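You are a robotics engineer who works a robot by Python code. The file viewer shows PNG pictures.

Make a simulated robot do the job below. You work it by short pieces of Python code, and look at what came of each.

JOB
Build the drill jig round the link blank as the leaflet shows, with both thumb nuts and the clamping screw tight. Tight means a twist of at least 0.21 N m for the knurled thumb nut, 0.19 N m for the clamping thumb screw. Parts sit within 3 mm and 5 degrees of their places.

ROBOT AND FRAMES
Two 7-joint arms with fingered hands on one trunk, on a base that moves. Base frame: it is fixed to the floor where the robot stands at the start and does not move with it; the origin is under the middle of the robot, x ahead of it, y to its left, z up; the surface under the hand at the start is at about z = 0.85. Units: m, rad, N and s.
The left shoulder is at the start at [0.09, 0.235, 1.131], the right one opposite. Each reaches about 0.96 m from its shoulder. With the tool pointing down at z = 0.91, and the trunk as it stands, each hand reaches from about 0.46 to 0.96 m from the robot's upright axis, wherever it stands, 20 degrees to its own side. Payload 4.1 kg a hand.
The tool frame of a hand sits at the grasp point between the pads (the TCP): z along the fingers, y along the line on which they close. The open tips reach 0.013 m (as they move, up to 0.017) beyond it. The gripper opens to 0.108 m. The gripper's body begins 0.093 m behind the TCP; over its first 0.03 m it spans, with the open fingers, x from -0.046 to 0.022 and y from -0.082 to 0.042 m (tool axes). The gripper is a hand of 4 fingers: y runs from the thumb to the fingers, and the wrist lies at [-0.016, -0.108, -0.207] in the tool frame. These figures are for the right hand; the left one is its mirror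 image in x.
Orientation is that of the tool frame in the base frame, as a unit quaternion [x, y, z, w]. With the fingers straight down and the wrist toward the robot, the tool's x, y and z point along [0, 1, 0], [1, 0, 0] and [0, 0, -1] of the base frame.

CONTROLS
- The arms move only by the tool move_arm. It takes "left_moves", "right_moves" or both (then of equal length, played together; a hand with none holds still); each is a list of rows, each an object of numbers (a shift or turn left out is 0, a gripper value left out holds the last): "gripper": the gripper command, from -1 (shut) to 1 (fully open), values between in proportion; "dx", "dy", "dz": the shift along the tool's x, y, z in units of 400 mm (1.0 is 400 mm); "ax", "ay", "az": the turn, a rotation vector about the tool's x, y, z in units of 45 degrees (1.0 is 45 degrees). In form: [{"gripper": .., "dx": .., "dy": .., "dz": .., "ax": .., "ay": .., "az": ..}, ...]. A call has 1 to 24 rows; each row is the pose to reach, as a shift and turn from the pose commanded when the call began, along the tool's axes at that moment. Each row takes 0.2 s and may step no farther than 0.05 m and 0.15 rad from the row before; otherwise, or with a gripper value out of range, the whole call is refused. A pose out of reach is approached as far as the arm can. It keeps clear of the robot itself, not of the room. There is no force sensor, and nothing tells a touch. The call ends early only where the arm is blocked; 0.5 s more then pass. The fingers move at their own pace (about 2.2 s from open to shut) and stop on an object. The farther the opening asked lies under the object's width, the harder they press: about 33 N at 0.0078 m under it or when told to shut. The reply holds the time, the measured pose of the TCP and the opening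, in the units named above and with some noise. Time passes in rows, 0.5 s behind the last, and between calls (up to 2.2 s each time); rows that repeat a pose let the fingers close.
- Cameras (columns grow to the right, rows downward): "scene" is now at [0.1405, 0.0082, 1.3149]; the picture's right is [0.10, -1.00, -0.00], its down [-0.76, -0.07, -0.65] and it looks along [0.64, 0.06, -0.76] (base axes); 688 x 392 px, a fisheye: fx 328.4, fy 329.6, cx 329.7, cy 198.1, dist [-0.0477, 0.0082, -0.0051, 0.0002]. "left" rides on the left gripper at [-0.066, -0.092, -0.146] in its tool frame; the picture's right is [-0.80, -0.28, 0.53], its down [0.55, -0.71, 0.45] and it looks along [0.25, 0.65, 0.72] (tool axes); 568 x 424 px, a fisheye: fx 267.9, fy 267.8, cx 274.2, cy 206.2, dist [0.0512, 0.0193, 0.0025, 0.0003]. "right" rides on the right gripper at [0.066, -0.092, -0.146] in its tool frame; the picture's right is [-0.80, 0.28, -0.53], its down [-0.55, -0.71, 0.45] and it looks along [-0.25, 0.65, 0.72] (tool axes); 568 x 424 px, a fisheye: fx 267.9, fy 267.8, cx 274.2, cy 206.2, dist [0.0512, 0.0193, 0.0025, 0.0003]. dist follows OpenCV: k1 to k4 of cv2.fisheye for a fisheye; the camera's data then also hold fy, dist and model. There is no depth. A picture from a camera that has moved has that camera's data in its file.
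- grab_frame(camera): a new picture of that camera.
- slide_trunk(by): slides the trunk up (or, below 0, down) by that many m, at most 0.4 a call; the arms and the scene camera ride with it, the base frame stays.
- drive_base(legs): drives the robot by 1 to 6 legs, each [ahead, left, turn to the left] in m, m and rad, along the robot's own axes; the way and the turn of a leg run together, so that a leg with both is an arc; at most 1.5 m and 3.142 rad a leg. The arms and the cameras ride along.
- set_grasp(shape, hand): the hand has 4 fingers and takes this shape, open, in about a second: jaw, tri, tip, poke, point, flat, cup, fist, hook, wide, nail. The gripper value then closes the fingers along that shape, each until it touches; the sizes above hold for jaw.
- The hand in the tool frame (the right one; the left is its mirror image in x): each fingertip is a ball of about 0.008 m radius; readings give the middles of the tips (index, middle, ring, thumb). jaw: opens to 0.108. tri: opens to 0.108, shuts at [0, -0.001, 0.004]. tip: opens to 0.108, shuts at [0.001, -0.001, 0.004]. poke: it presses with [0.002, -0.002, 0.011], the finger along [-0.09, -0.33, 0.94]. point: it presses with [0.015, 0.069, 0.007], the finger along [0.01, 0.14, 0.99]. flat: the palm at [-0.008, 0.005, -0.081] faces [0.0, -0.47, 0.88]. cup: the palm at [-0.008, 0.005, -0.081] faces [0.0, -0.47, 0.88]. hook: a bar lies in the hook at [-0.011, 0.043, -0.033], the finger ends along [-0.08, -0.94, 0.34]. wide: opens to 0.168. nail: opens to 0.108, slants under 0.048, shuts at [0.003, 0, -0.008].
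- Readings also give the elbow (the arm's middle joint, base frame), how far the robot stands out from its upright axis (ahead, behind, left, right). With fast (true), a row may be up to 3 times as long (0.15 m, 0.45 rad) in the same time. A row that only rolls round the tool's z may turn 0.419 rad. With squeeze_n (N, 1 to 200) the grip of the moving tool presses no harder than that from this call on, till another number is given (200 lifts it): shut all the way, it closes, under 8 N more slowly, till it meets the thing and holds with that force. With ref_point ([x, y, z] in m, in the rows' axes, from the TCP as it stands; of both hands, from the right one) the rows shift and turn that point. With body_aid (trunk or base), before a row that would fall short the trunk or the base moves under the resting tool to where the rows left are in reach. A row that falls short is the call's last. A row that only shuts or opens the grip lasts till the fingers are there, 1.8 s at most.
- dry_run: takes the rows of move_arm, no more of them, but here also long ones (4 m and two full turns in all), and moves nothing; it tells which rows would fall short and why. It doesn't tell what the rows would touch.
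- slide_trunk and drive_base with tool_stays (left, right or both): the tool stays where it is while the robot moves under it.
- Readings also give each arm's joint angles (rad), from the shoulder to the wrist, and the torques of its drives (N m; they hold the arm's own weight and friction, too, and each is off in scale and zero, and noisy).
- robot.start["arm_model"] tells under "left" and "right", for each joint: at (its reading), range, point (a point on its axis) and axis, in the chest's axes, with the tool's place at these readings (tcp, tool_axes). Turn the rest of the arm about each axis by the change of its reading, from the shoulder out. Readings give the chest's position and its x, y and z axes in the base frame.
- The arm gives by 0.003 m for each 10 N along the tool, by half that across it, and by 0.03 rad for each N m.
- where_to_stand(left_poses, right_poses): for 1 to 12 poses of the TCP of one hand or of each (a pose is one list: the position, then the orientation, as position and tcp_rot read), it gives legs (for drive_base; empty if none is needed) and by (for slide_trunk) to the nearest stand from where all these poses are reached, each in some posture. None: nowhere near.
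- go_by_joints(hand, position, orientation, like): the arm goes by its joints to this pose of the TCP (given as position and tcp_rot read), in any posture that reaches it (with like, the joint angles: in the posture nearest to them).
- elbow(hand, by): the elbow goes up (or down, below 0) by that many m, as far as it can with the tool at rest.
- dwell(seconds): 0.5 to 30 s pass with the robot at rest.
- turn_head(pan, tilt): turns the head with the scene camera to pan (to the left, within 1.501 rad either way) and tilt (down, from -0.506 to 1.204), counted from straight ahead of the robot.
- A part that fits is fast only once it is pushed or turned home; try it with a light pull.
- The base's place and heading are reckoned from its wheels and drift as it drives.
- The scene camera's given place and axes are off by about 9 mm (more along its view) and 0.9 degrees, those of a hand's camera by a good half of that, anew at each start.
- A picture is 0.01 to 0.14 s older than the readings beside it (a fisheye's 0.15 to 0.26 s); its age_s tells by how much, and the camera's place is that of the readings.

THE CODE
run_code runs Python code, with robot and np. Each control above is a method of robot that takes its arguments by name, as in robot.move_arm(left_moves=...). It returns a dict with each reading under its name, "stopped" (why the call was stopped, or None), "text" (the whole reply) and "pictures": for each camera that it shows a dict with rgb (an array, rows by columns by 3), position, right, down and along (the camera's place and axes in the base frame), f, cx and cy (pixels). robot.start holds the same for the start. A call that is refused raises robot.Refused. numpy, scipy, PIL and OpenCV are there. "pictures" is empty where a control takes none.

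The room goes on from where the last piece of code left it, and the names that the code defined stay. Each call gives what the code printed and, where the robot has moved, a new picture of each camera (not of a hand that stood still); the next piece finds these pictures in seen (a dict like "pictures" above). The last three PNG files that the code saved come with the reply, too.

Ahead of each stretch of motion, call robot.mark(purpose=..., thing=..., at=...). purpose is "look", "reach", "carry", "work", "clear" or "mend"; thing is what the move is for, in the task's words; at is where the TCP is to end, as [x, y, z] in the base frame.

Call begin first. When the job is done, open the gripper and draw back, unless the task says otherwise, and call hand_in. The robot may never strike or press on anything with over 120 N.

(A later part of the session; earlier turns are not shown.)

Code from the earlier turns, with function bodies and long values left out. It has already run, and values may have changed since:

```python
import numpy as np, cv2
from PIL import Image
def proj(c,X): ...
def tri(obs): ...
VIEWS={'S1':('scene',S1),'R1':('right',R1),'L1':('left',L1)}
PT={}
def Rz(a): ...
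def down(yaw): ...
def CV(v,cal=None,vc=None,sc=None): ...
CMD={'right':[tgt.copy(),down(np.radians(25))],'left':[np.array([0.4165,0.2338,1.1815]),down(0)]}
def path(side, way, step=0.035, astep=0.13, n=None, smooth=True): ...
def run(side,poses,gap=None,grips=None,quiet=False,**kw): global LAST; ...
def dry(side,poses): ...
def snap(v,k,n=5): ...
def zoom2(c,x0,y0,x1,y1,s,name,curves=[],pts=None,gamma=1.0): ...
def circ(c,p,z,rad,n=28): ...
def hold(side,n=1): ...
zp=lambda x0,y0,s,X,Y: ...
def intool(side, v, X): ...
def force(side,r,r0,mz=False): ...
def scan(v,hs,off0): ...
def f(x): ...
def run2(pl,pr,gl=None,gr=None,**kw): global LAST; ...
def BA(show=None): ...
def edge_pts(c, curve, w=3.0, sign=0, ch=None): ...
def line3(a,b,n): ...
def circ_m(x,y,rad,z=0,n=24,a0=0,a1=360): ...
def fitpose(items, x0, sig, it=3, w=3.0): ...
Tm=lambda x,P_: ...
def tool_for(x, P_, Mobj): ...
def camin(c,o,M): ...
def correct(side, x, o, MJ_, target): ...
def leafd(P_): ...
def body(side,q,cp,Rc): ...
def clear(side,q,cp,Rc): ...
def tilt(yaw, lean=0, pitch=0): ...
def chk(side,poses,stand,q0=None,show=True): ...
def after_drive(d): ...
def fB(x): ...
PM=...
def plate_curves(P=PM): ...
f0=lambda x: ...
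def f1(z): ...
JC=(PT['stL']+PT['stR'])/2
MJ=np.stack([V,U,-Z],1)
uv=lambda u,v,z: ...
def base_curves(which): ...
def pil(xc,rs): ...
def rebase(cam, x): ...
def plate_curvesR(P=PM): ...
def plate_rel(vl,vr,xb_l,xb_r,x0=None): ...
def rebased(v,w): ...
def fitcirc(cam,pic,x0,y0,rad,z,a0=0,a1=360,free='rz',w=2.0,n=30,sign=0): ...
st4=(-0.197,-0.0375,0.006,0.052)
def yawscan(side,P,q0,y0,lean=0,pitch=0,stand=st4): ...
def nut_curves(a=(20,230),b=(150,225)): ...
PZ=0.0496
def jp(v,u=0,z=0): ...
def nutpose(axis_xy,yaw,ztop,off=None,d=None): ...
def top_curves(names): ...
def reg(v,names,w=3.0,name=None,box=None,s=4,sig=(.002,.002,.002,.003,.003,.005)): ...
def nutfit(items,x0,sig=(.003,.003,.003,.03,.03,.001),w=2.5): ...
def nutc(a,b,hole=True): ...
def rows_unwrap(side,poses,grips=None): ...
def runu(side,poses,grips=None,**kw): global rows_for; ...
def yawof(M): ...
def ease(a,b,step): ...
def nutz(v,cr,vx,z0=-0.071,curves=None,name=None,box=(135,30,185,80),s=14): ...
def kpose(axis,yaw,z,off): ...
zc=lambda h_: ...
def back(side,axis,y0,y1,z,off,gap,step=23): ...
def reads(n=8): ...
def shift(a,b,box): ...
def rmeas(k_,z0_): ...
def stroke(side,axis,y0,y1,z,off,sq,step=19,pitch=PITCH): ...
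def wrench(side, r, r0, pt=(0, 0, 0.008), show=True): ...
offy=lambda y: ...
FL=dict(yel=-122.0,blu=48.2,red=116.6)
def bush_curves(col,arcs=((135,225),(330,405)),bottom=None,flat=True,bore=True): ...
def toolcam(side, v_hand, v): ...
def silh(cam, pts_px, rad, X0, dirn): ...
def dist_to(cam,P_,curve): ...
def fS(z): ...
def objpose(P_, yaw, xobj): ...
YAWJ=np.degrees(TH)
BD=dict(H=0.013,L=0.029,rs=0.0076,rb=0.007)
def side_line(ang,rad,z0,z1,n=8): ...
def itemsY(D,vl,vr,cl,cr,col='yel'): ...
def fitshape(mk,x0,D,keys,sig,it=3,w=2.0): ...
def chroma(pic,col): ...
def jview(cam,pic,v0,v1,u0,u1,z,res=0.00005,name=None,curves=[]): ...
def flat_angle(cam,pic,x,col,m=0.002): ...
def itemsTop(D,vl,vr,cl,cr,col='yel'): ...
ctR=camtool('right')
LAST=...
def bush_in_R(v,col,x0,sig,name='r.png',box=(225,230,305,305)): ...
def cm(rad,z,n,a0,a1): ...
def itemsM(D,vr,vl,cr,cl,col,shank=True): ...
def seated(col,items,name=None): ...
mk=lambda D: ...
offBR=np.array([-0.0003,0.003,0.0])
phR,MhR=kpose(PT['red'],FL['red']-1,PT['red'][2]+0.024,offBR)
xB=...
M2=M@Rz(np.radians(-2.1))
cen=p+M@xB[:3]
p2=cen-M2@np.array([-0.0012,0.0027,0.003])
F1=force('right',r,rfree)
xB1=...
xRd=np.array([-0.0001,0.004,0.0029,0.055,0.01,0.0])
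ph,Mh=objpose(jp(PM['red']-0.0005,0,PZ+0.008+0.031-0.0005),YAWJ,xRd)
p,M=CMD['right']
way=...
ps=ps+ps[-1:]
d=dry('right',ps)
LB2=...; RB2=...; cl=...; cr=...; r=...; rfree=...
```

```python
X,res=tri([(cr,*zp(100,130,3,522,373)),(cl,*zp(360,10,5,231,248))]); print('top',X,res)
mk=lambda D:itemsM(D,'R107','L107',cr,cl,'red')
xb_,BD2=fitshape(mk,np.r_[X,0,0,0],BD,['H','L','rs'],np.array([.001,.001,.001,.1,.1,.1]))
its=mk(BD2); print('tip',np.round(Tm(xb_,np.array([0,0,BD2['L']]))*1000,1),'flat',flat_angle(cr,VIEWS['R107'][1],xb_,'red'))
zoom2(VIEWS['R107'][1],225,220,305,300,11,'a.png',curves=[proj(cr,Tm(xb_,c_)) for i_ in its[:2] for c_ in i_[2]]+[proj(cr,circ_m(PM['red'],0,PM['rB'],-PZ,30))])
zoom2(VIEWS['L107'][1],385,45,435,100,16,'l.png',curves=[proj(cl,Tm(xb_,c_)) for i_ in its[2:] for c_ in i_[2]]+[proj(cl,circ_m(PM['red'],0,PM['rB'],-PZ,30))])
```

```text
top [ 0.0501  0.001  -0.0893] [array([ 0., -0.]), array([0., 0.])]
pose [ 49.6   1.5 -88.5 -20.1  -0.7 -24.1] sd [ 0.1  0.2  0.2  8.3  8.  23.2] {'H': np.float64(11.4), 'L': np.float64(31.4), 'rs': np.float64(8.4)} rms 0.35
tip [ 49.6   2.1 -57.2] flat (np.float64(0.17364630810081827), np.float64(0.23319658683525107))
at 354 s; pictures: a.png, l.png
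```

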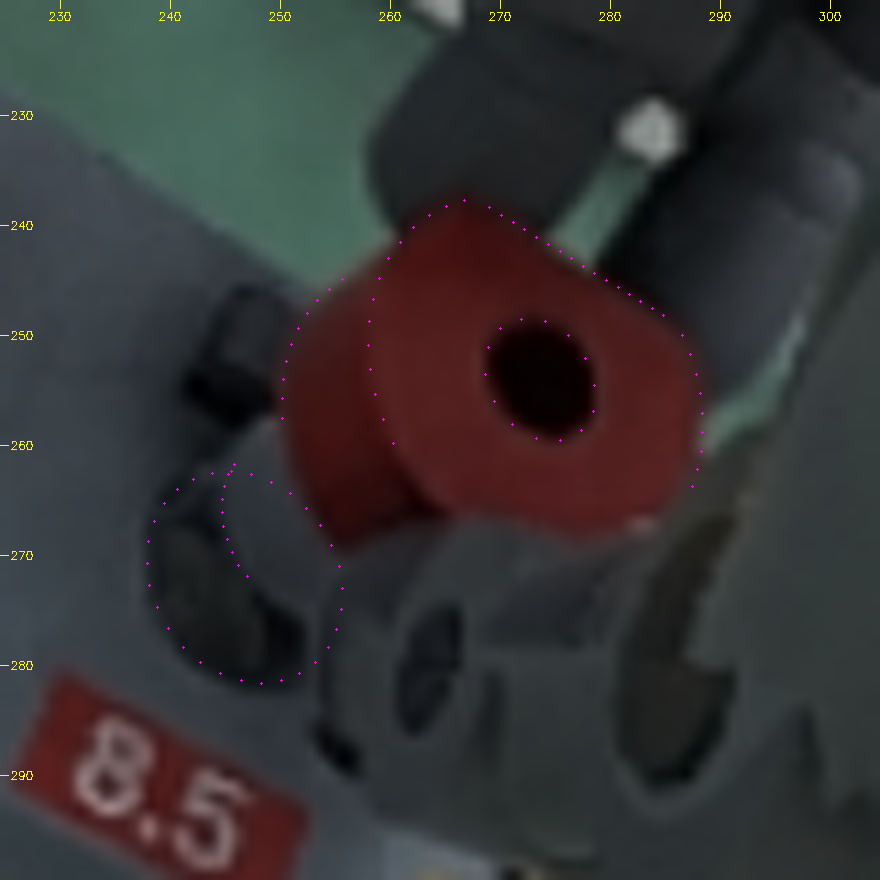

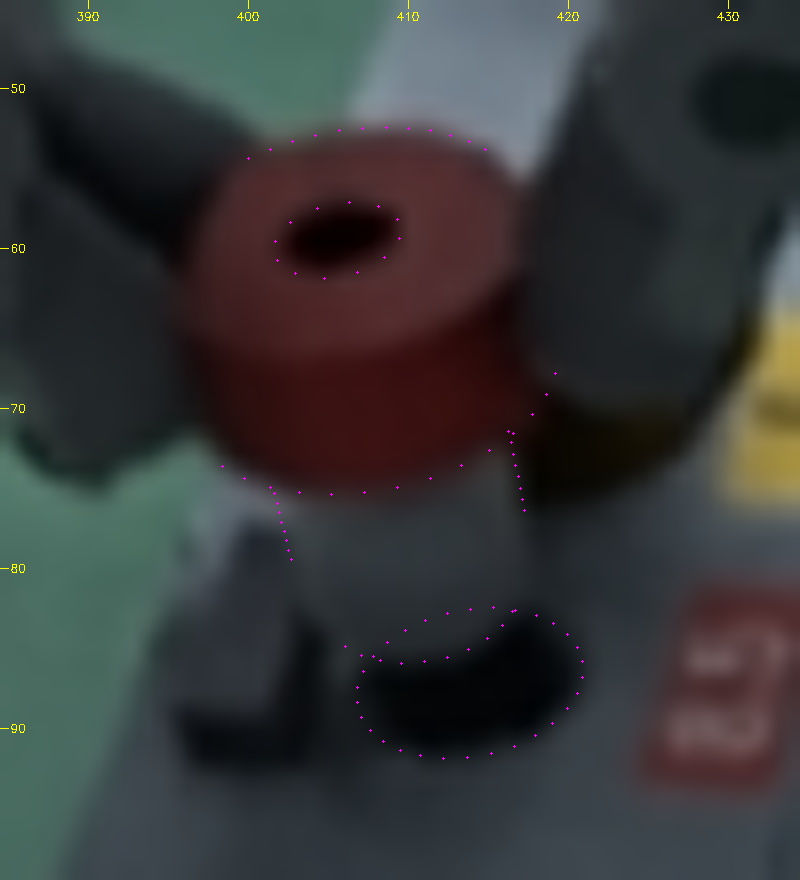

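```python
xm=xb_.copy(); xm[5]=np.radians(-0.6); xm[2]=-0.0888
pA,MA=correct('right',xm,JC,MJ,np.array([PM['red'],0,-0.086,0,0,0]))
r=run('right',[(pA,MA)]+[(pA-[0,0,h_],MA) for h_ in(0.003,0.007,0.011,0.0145,0.0162,0.0162)]); F=force('right',r,rfree); print(F)
if F[2]<4 and np.hypot(F[0],F[1])<5: r=run('right',hold('right',2),gap=0.031)
c=snap('L108','left',5); rr=snap('R108','right',5)
cr=reg('R108',RB2); cl=reg('L108',LB2)
cu=bush_curves('red',arcs=((130,410),))
zoom2(VIEWS['R108'][1],225,220,305,300,11,'a.png',curves=[proj(cr,Tm(np.r_[PM['red'],0,-0.062,0,0,0],c_)) for c_ in cu])
zoom2(VIEWS['L108'][1],385,45,435,100,16,'l.png',curves=[proj(cl,Tm(np.r_[PM['red'],0,-0.062,0,0,0],c_)) for c_ in cu])
xrd_=seated('red',[('R108',cr),('L108',cl)],'b.png')
```

```text
t 355.9 stop None cmd [0.3727 0.0524 0.9442] read-cmd mm [2.9 1.  1. ] mrad [-2.3 -2.6 -8.4] gap 0.0186 tq [19.8, 4.85, 9.23, 2.51, -1.6, 0.38, 0.03]
[ 1.7  0.3 -1.2]
t 357.2 stop None cmd [0.3727 0.0524 0.9442] read-cmd mm [2.8 1.  1.3] mrad [-2.3 -2.6 -8.4] gap 0.0312 tq [19.04, 4.95, 9.6, 1.94, -1.64, 0.27, 0.02]
R108 reg [ 1.8  0.   0.8  5.2  6.3 -0.9] 0.36
L108 reg [ 1.4 -0.7 -0.3  1.6  0.7  2.2] 0.4
pose [ 50.   -0.2 -61.9   6.3 -15.7  27.1] sd [ 0.1  0.1  0.2  8.4  8.5 19.7] {} rms 0.27
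red flat (np.float64(2.2887291501686486), np.float64(0.2716981921242354))
at 357 s; pictures: scene, right, a.png, l.png, b.png
```

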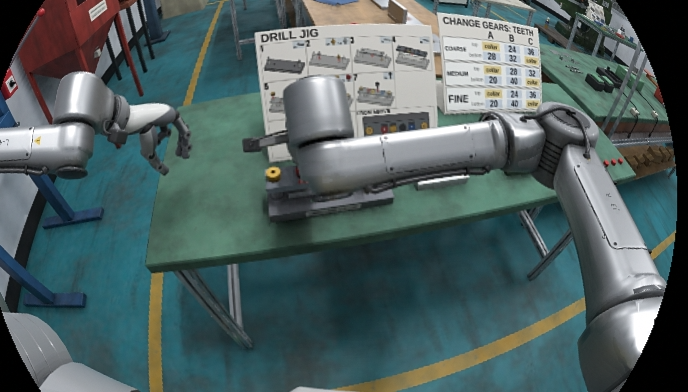

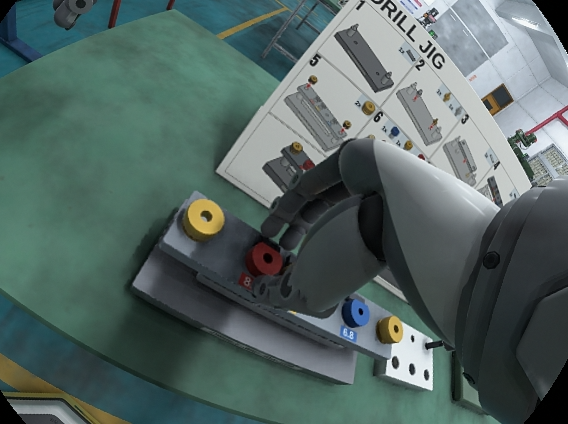

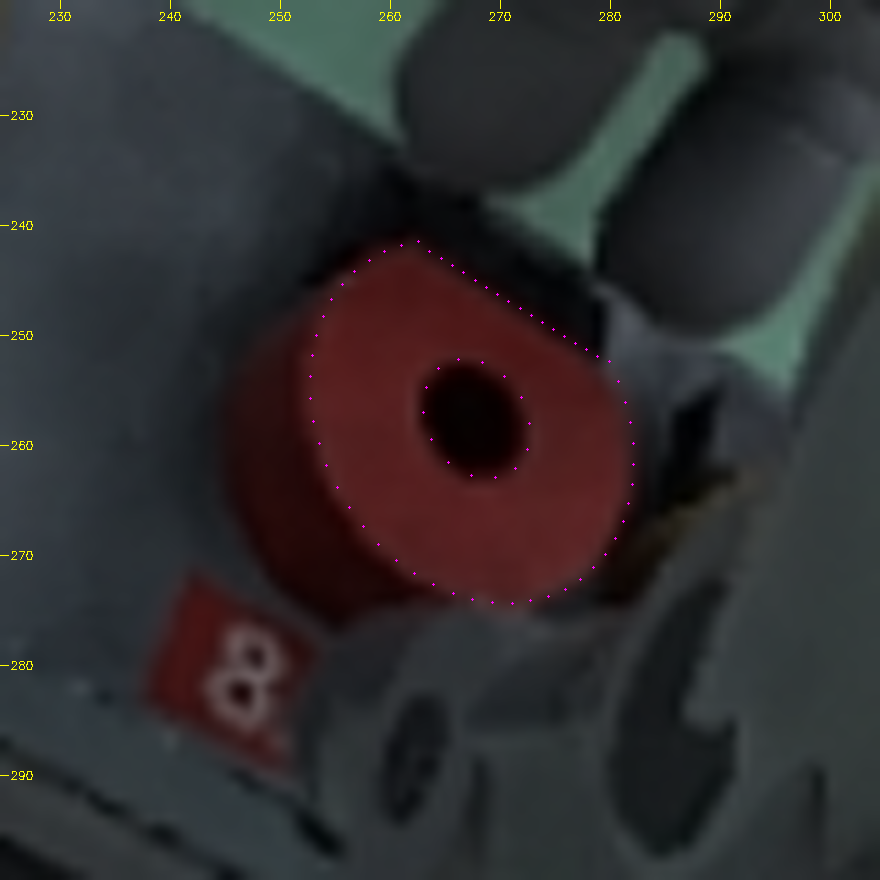

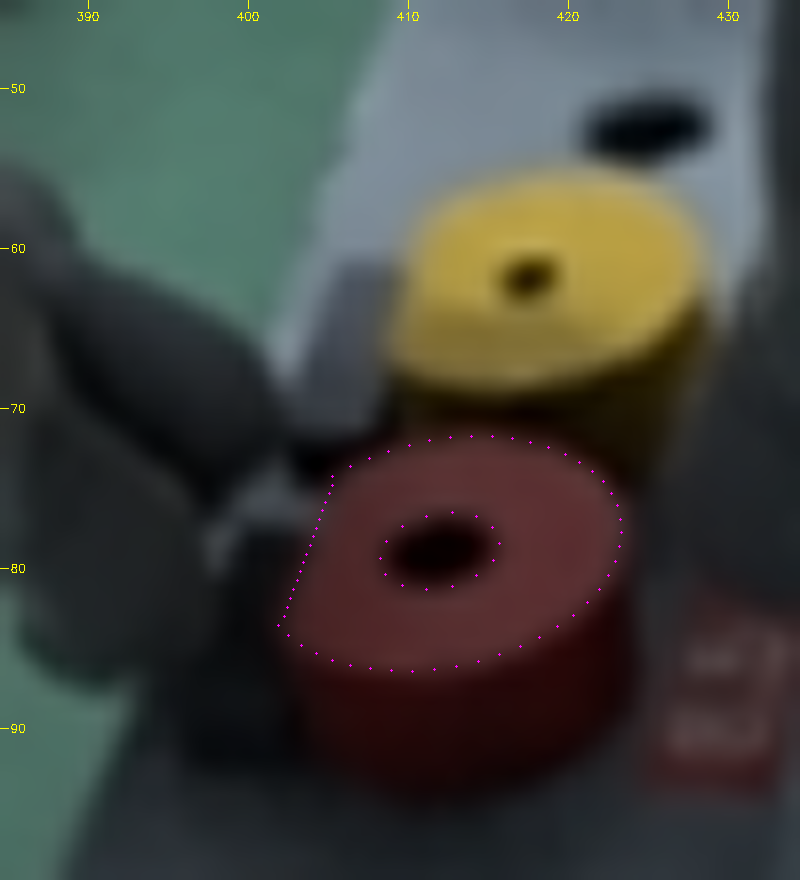

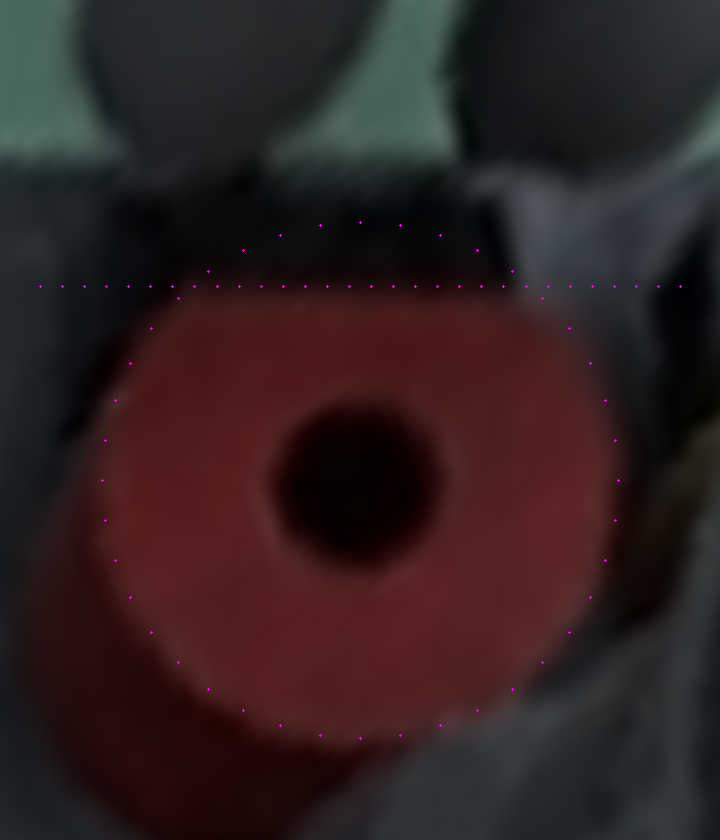

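```python
FD=np.diag([1,-1,-1.]); ims=[]
for v in('R92','L85','L95','L61','R101','L76'):
    cc=CV(v); q=proj(cc,PT['scr']-[0,0,0.02]); 
    if not(25<q[0]<543 and 25<q[1]<399): print(v,'out',q); continue
    x0_,y0_=int(q[0])-35,int(q[1])-35; x0_=min(max(x0_,0),498); y0_=min(max(y0_,0),354)
    zoom2(VIEWS[v][1],x0_,y0_,x0_+70,y0_+70,7,'t.png',curves=[circ(cc,PT['scr'],0.918,0.013),circ(cc,PT['scr'],0.903,0.013),circ(cc,PT['scr'],0.8695,0.0045,12)],gamma=0.6); ims.append(np.array(Image.open('t.png'))); print(v,x0_,y0_)
Image.fromarray(np.vstack([np.hstack(ims[:2]),np.hstack(ims[2:4])])).save('a.png')
print(yawscan('right',jp(PM['scr'],0,0.085),LAST['right_joint angles'],17))
```

```text
R92 207 170
L85 111 286
L95 498 26
L61 out [736.9704 112.0835]
R101 368 284
L76 out [566.5506 259.8297]
[(247, array([ 1.8 ,  0.25, -1.63,  1.33,  1.99, -1.9 , -2.95])), (-98, array([ 2.13,  0.13, -2.11,  1.4 ,  2.28, -1.49,  2.95]))]
at 357 s; pictures: t.png, a.png
```

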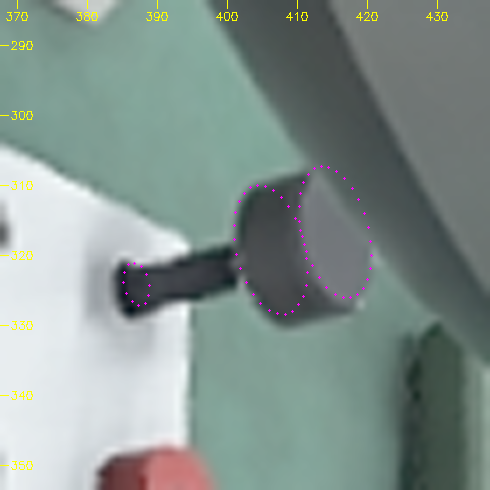

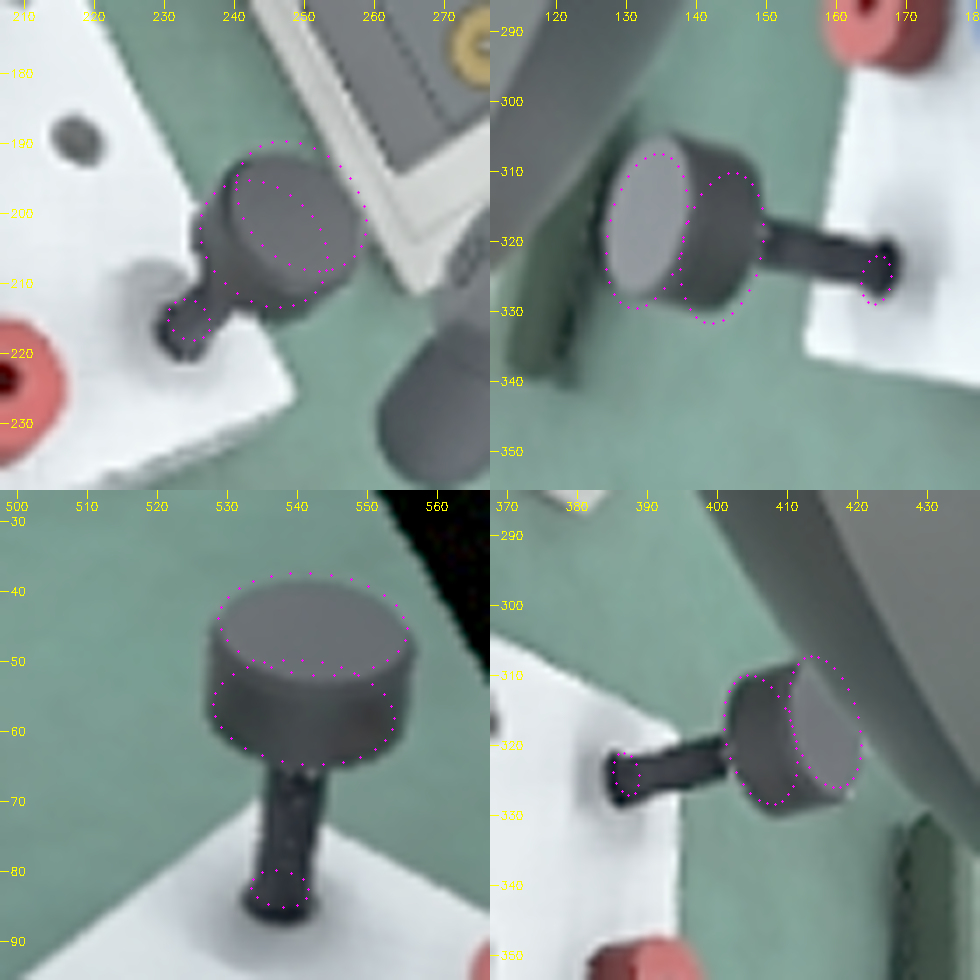

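```python
p,M=CMD['right']; offS=np.array([-0.0008,0.0005,0.0]); SCR=PT['scr'].copy(); SCR[2]=0.917
phR,MhR=kpose(SCR,120,SCR[2]+0.024,offS)
way=[(p+[0,0,0.026],M),(np.r_[jp(-0.05)[:2],0.978],down(np.radians(48))),(phR+[-0.015,0.03,0.03],down(np.radians(110))),(phR+[0,0,0.012],MhR),(phR,MhR)]
ps=path('right',way,step=0.033,astep=0.14); ps=ps+ps[-1:]; print(len(ps)); d=dry('right',ps)
if 'every row' in d['text']:
    robot.mark(purpose='reach',thing='clamping thumb screw',at=SCR.tolist())
    r=run('right',ps,gap=0.04); rfree=r; print(r['right_joint angles'])
    c=snap('R109','right',6); s=snap('S109','scene',6); l=snap('L109','left',6); h=intool('right','R109',SCR); print(h)
    zoom2(c,215,225,305,310,10,'r.png',curves=[proj(ctR,circ_m(h[0],h[1],0.0135,h[2],36)),proj(ctR,circ_m(h[0],h[1],0.0135,h[2]+0.014,36))],gamma=0.7)
```

```text
17
every row is in reach
right fingertips at the last pose, as now bent (base frame): [[0.505, -0.25, 0.938], [0.521, -0.241, 0.938], [0.552, -0.26, 1.003], [0.537, -0.285, 0.939]]
t 361.1 stop None cmd [ 0.5245 -0.2666  0.941 ] read-cmd mm [-0.2 -2.3  1.1] mrad [ 1.9  0.5 -7.9] gap 0.04 tq [25.64, 8.42, 6.76, 1.72, -0.13, 0.23, 0.13]
[1.349, 0.73, -1.056, 0.909, 2.072, -1.681, -1.597]
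[-0.0023  0.0035  0.0259]
at 361 s; pictures: scene, right, r.png
```

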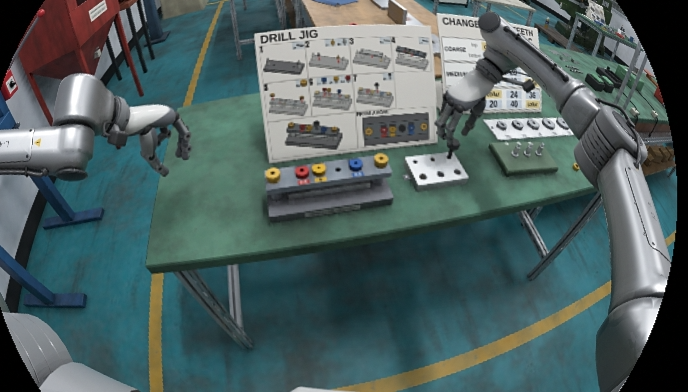

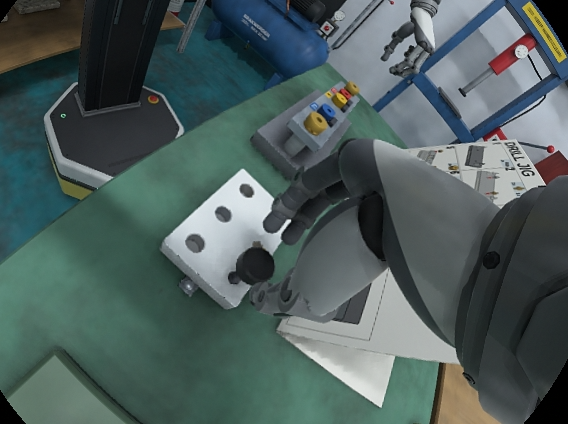

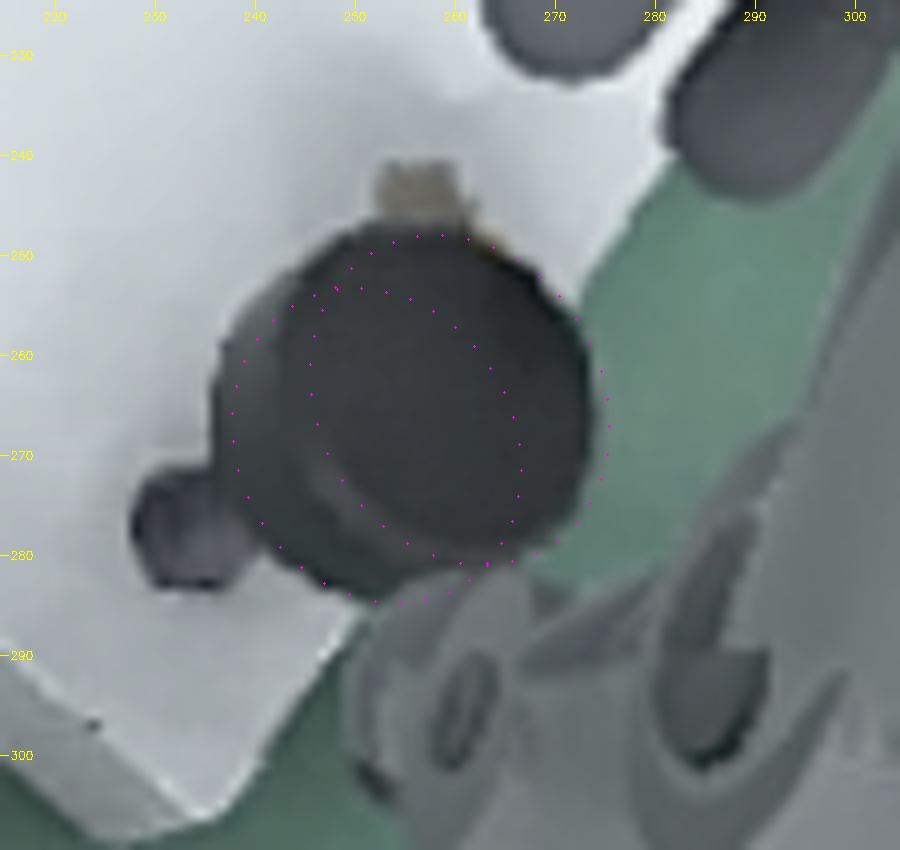

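```python
SD=dict(r=0.0137,H=0.0135,L=0.062,rs=0.004); BD.update({'sr':0.0137,'sH':0.0135,'sL':0.062,'srs':0.004})
mk=lambda D:[(ctR,VIEWS['R109'][1],[circ_m(0,0,D['sr'],0,30,60,215),circ_m(0,0,D['sr'],D['sH'],20,-85,35)])]
xS,D_=fitshape(mk,np.r_[h+[0.0015,0,0],0,0,0],BD,['sr','sH'],np.array([.003,.003,.0002,.003,.003,.0001]),w=3,it=4); BD.update(D_)
zoom2(VIEWS['R109'][1],215,225,305,310,10,'r.png',curves=[proj(ctR,Tm(xS,c_)) for c_ in mk(BD)[0][2]],gamma=0.7)
```

```text
pose [-0.5  3.  25.9 -0.5  0.3 -0. ] sd [0.1 0.2 0.2 3.1 3.  0.1] {'sr': np.float64(14.3), 'sH': np.float64(12.7)} rms 0.29
at 361 s; pictures: r.png
```

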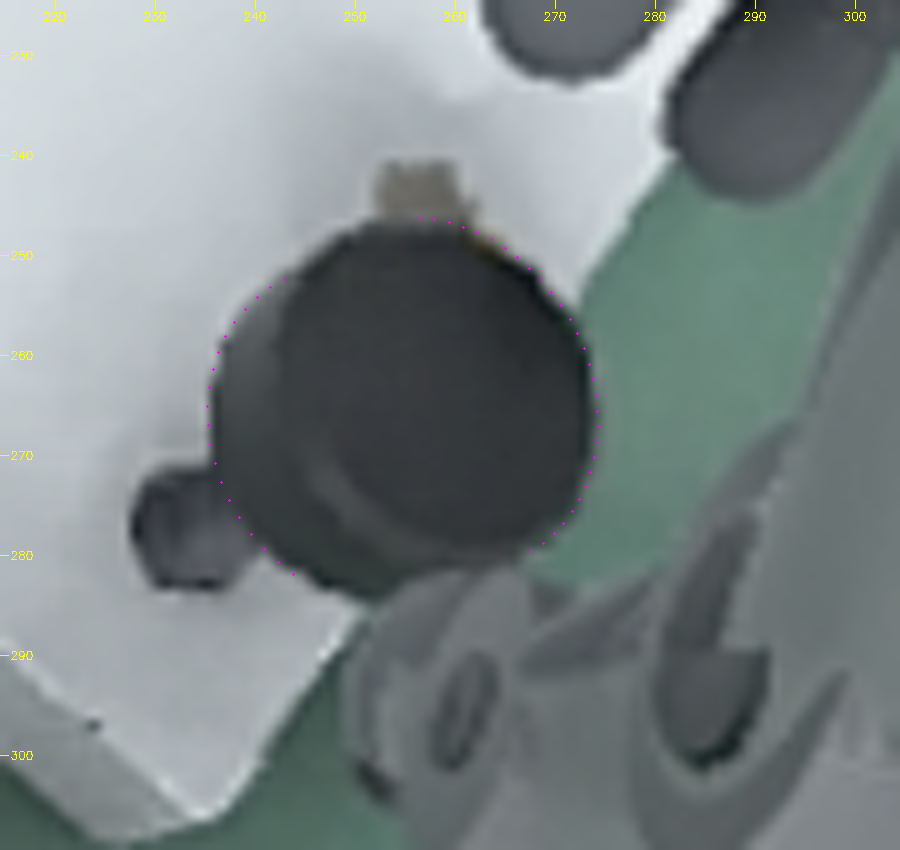

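```python
p,M=CMD['right']; cen=p+M@xS[:3]; p2=cen-M@np.array([-0.0009,0.001,0.0012])
r=run('right',path('right',[(p2+[0,0,0.015],M),(p2,M)],step=0.01),gap=0.036); F1=force('right',r,rfree); print(F1)
r=run('right',hold('right',2),gap=0.019,squeeze_n=11); print(force('right',r,rfree),r['right_fingertips'])
robot.mark(purpose='carry',thing='clamping thumb screw',at=jp(PM['scr'],0,0.095).tolist())
r=run('right',[(p2+[0,0,h_],M) for h_ in(0.003,0.009,0.017,0.028,0.042,0.058,0.07,0.07)]); print(force('right',r,rfree),r['right_fingertips'])
c=snap('R110','right',6); s=snap('S110','scene',8); l=snap('L110','left',6)
zoom2(c,215,215,315,310,9,'r.png',gamma=0.7); zoom2(s,420,85,500,175,10,'s.png',gamma=0.7)
```

```text
t 363.0 stop None cmd [ 0.5231 -0.2651  0.9163] read-cmd mm [0.4 1.8 0.6] mrad [ 0.   0.  -7.9] gap 0.0361 tq [24.74, 8.05, 7.22, 1.92, -0.18, 0.31, 0.06]
[-0.3 -0.3  1.1]
t 364.7 stop None cmd [ 0.5231 -0.2651  0.9163] read-cmd mm [0.5 1.8 0.5] mrad [ 0.   0.  -7.9] gap 0.0234 tq [25.79, 8.18, 7.41, 1.96, -0.05, 0.16, 0.12]
[ 0.3 -0.2 -0.6] [[0.0085, 0.0187, 0.0034], [-0.0103, 0.0182, 0.0042], [-0.0273, -0.0067, -0.0682], [-0.0012, -0.0203, 0.003]]
t 366.8 stop None cmd [ 0.5231 -0.2651  0.9863] read-cmd mm [0.  1.5 2. ] mrad [-0.5  1.9 -7.9] gap 0.0234 tq [25.25, 8.21, 7.08, 2.04, -0.13, 0.37, 0.07]
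[-0.5 -0.5  0.6] [[0.0085, 0.0187, 0.0034], [-0.0103, 0.0182, 0.0042], [-0.0267, -0.0049, -0.0709], [-0.0012, -0.0203, 0.003]]
at 367 s; pictures: scene, right, r.png, s.png
```

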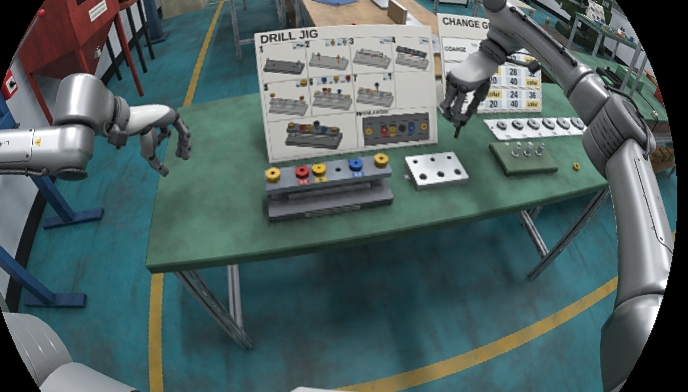

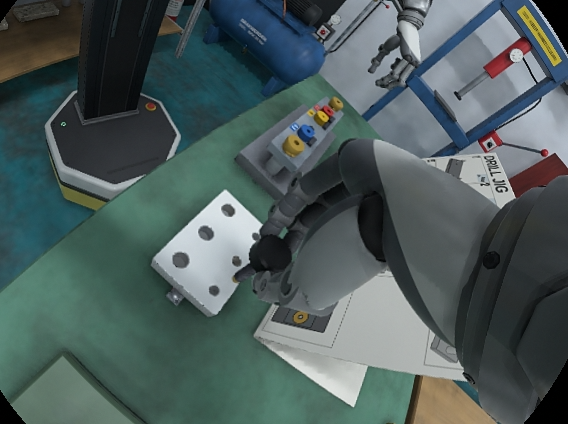

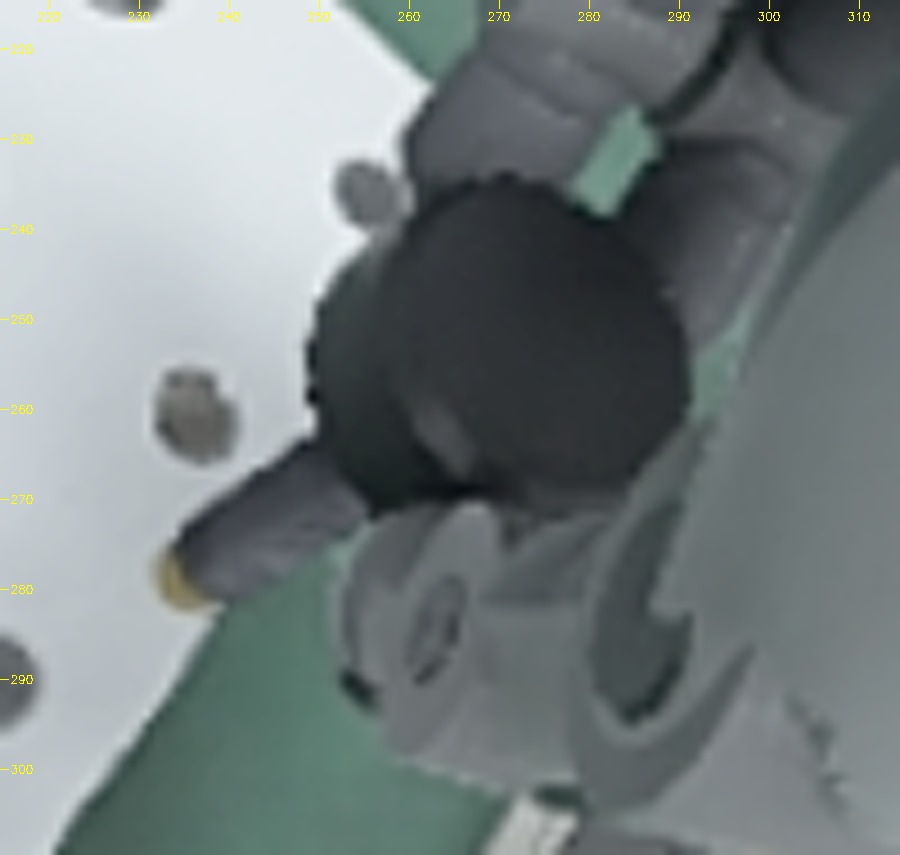

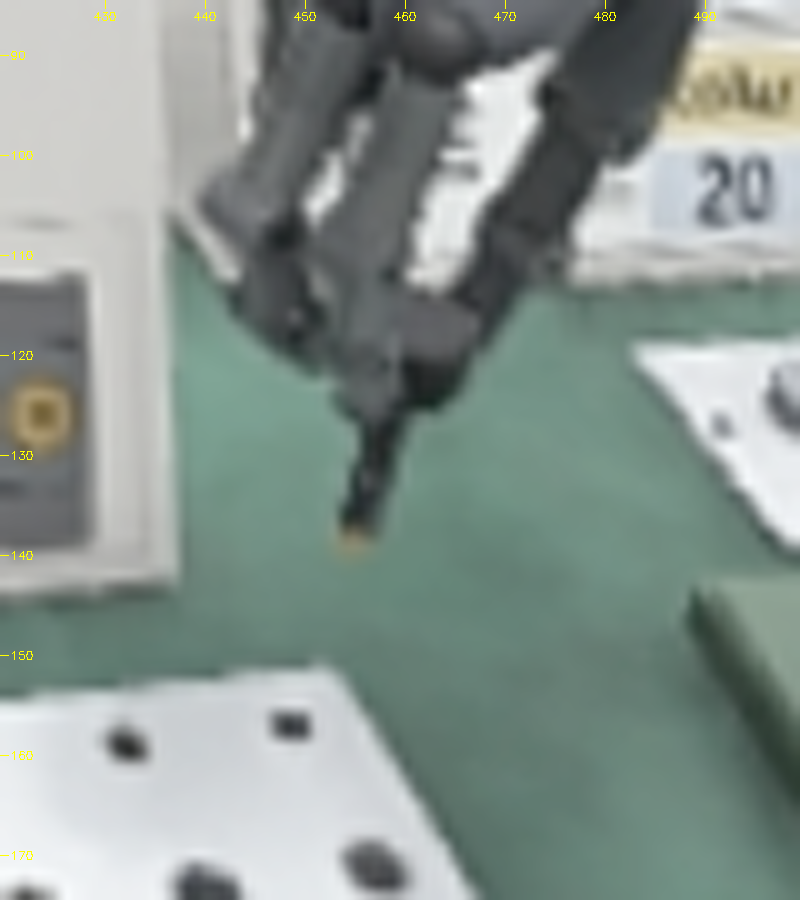

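```python
cs=toolcam('right','R110','S110')
Xt,res=tri([(ctR,*zp(215,215,9,190,574)),(cs,*zp(420,85,10,352,540))]); print('tip',Xt,res)
def screw_curves(D,head=True):
    return [circ_m(0,0,D['sr'],0,30,45,190),circ_m(0,0,D['sr'],D['sH'],16,-40,35),side_line(35,D['srs'],0.035,D['sL']-0.005,14),side_line(215,D['srs'],0.04,D['sL']-0.005,14),circ_m(0,0,0.0036,D['sL'],10,-110,10)]
BD['sL']=Xt[2]-0.001
mk=lambda D:[(ctR,VIEWS['R110'][1],screw_curves(D))]
xS,D_=fitshape(mk,np.r_[-0.0005,0.002,0.001,0,0,0],BD,['srs'],np.array([.003,.003,.0005,.1,.1,.0001]),w=3,it=4); BD.update(D_)
print(Tm(xS,np.array([0,0,BD['sL']])))
zoom2(VIEWS['R110'][1],215,215,315,310,9,'r.png',curves=[proj(ctR,Tm(xS,c_)) for c_ in screw_curves(BD)],gamma=0.7)
zoom2(VIEWS['S110'][1],435,105,480,150,18,'s.png',curves=[proj(cs,Tm(xS,c_)) for c_ in [circ_m(0,0,BD['sr'],0,30),circ_m(0,0,0.0036,BD['sL'],12),line3([0,0,0.014],[0,0,BD['sL']],12)]],gamma=0.7)
```

```text
tip [-0.0005 -0.0008  0.0627] [array([1.5, 0.1]), array([0.4, 0.4])]
pose [ 0.8  3.4  0.3 80.1 13.7 -0. ] sd [0.2 0.5 0.6 6.6 3.7 0.1] {'srs': np.float64(4.1)} rms 0.33
[ 0.0016 -0.0015  0.0617]
at 367 s; pictures: r.png, s.png
```

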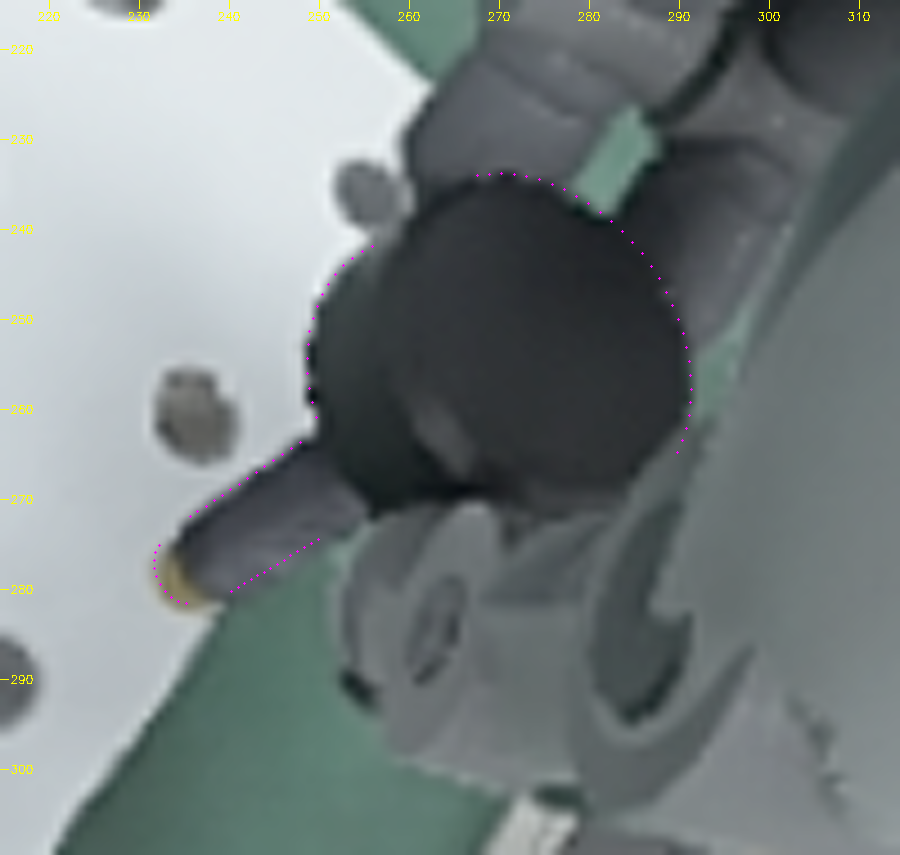

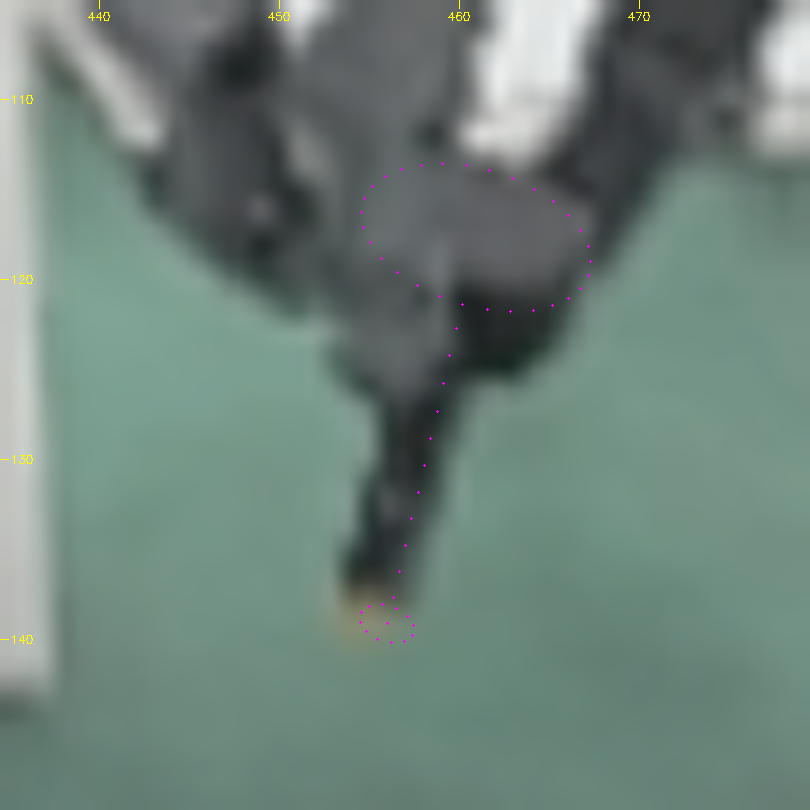

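```python
xSc=np.array([0.0005,0.003,0.0005,0.07,0.0,0.0]); SL=0.062
ph,Mh=objpose(jp(PM['scr'],-0.001,PZ+0.009+SL-0.001),185,xSc)
p,M=CMD['right']
way=[(p+[-0.02,0.04,0.022],tilt(130,0,-1)),(np.r_[jp(-0.09)[:2],1.012],tilt(165,0,-3)),(ph+[0,-0.004,0.018],Mh),(ph,Mh)]
ps=path('right',way,step=0.03,astep=0.14); ps=ps+ps[-1:]; print(len(ps)); d=dry('right',ps)
q=chk('right',ps[::3],st4)
if 'every row' in d['text']:
    r=run('right',ps); rfree=r; print(r['right_joint angles'],r['right_fingertips'])
    c=snap('L111','left',6); rr=snap('R111','right',6); s=snap('S111','scene',8)
    zoom2(rr,130,150,380,400,4,'r.png',gamma=0.8); zoom2(c,380,0,480,100,9,'l.png',gamma=0.8); zoom2(s,300,110,380,190,11,'s.png',gamma=0.8)
```

```text
13
every row is in reach
right fingertips at the last pose, as now bent (base frame): [[0.383, -0.021, 0.991], [0.383, -0.002, 0.991], [0.409, 0.018, 1.064], [0.421, -0.007, 0.989]]
[ 0.517 -0.253  0.993] err 0.0000 [(0.107, 'fingers'), (0.13, 'palm')] [ 1.42  0.73 -1.04  0.92  2.11 -1.76 -1.57]
[ 0.478 -0.181  1.009] err 0.0000 [(0.114, 'fingers'), (0.137, 'wrist')] [ 1.48  0.67 -1.09  1.04  2.19 -1.83 -1.64]
[ 0.436 -0.108  1.011] err 0.0000 [(0.122, 'fingers'), (0.13, 'wrist')] [ 1.54  0.57 -1.17  1.13  2.26 -1.87 -1.74]
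[ 0.406 -0.035  1.011] err 0.0000 [(0.118, 'wrist'), (0.119, 'fingers')] [ 1.65  0.38 -1.28  1.04  2.3  -1.96 -1.98]
[ 0.4   -0.011  0.992] err 0.0013 [(0.105, 'wrist'), (0.107, 'fingers')] [ 1.67  0.29 -1.35  0.98  2.31 -1.96 -2.09]
t 370.7 stop None cmd [ 0.4004 -0.0112  0.9922] read-cmd mm [1.  1.5 1.7] mrad [ -3.    0.7 -10.7] gap 0.0231 tq [24.18, 7.95, 7.47, -0.19, -0.17, -0.27, 0.04]
[1.656, 0.302, -1.307, 1.011, 2.278, -1.965, -2.049] [[0.0085, 0.0187, 0.0034], [-0.0106, 0.0169, 0.0047], [-0.0267, -0.0049, -0.0709], [-0.0012, -0.0203, 0.003]]
at 371 s; pictures: scene, right, r.png, l.png, s.png
```

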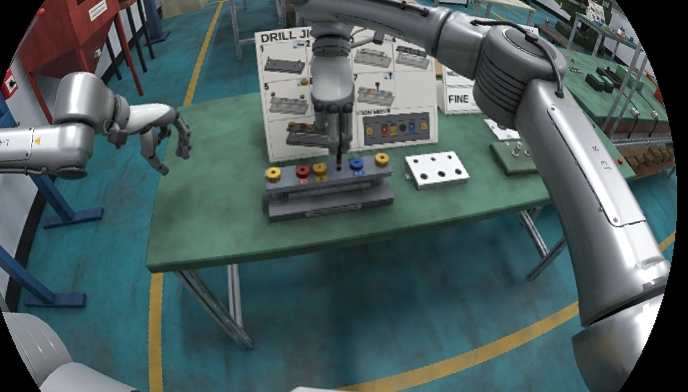

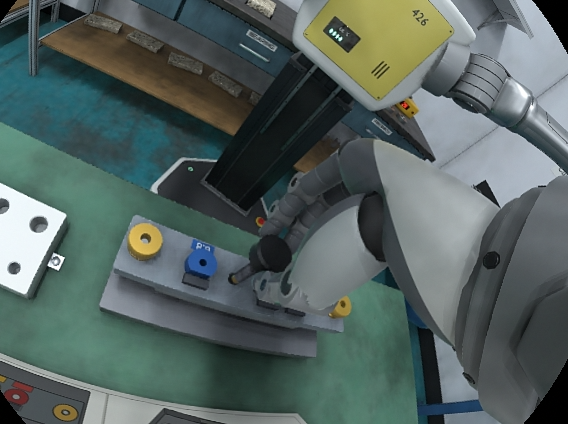

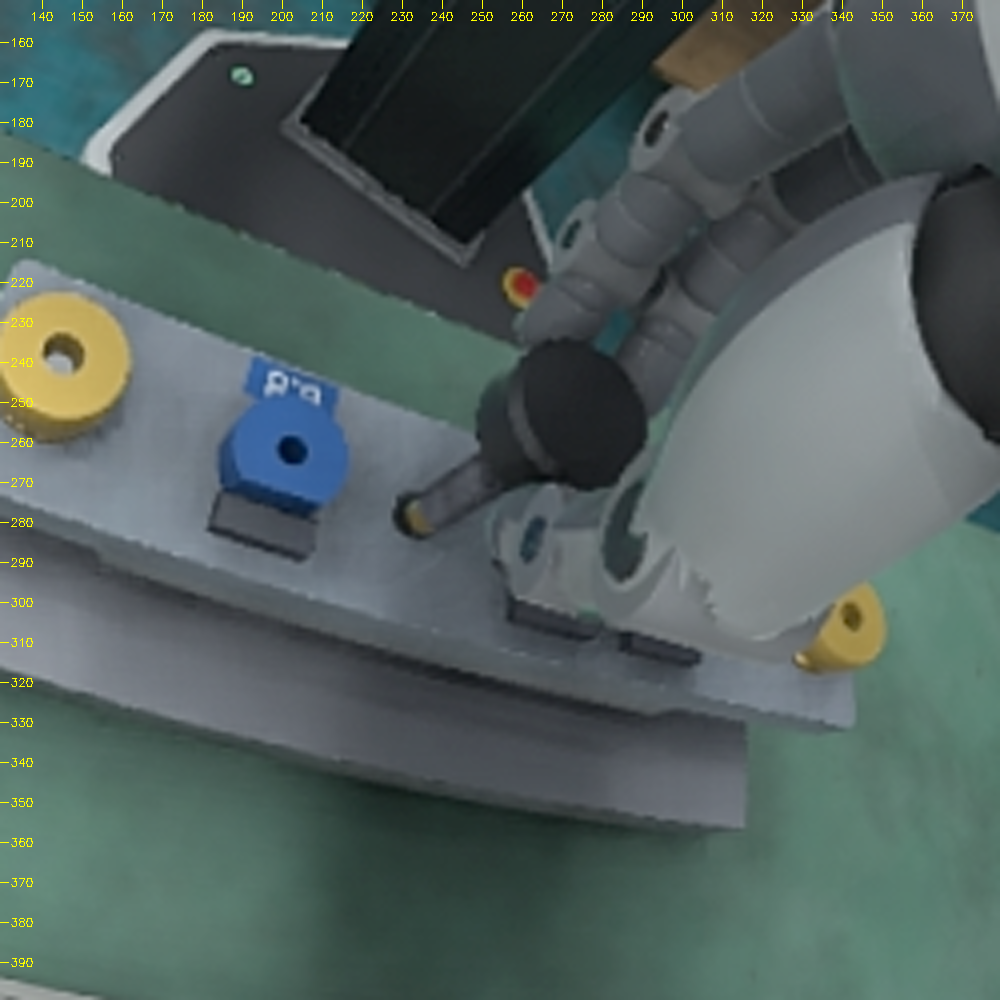

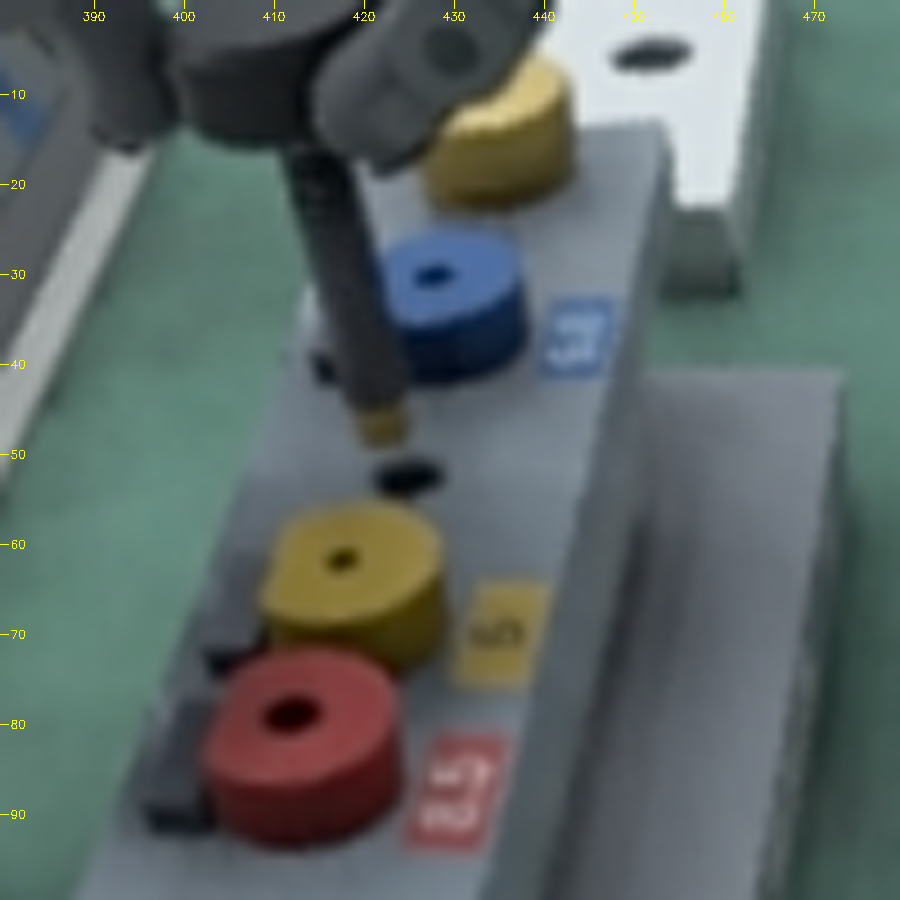

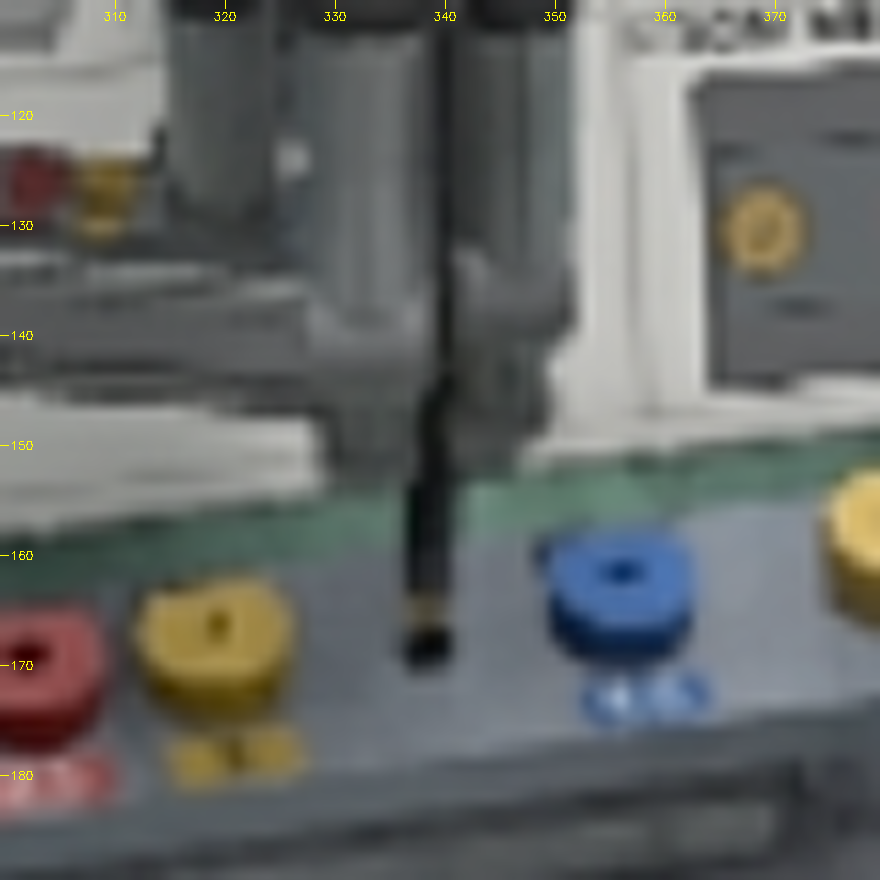

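```python
import inspect
Image.fromarray(VIEWS['R111'][1]['rgb']).resize((1136,848),Image.BICUBIC).save('a.png')
Image.fromarray(VIEWS['L111'][1]['rgb']).resize((1136,848),Image.BICUBIC).save('b.png')
zoom2(VIEWS['S111'][1],260,100,420,220,6,'c.png')
```

```text
at 371 s; pictures: a.png, b.png, c.png
```

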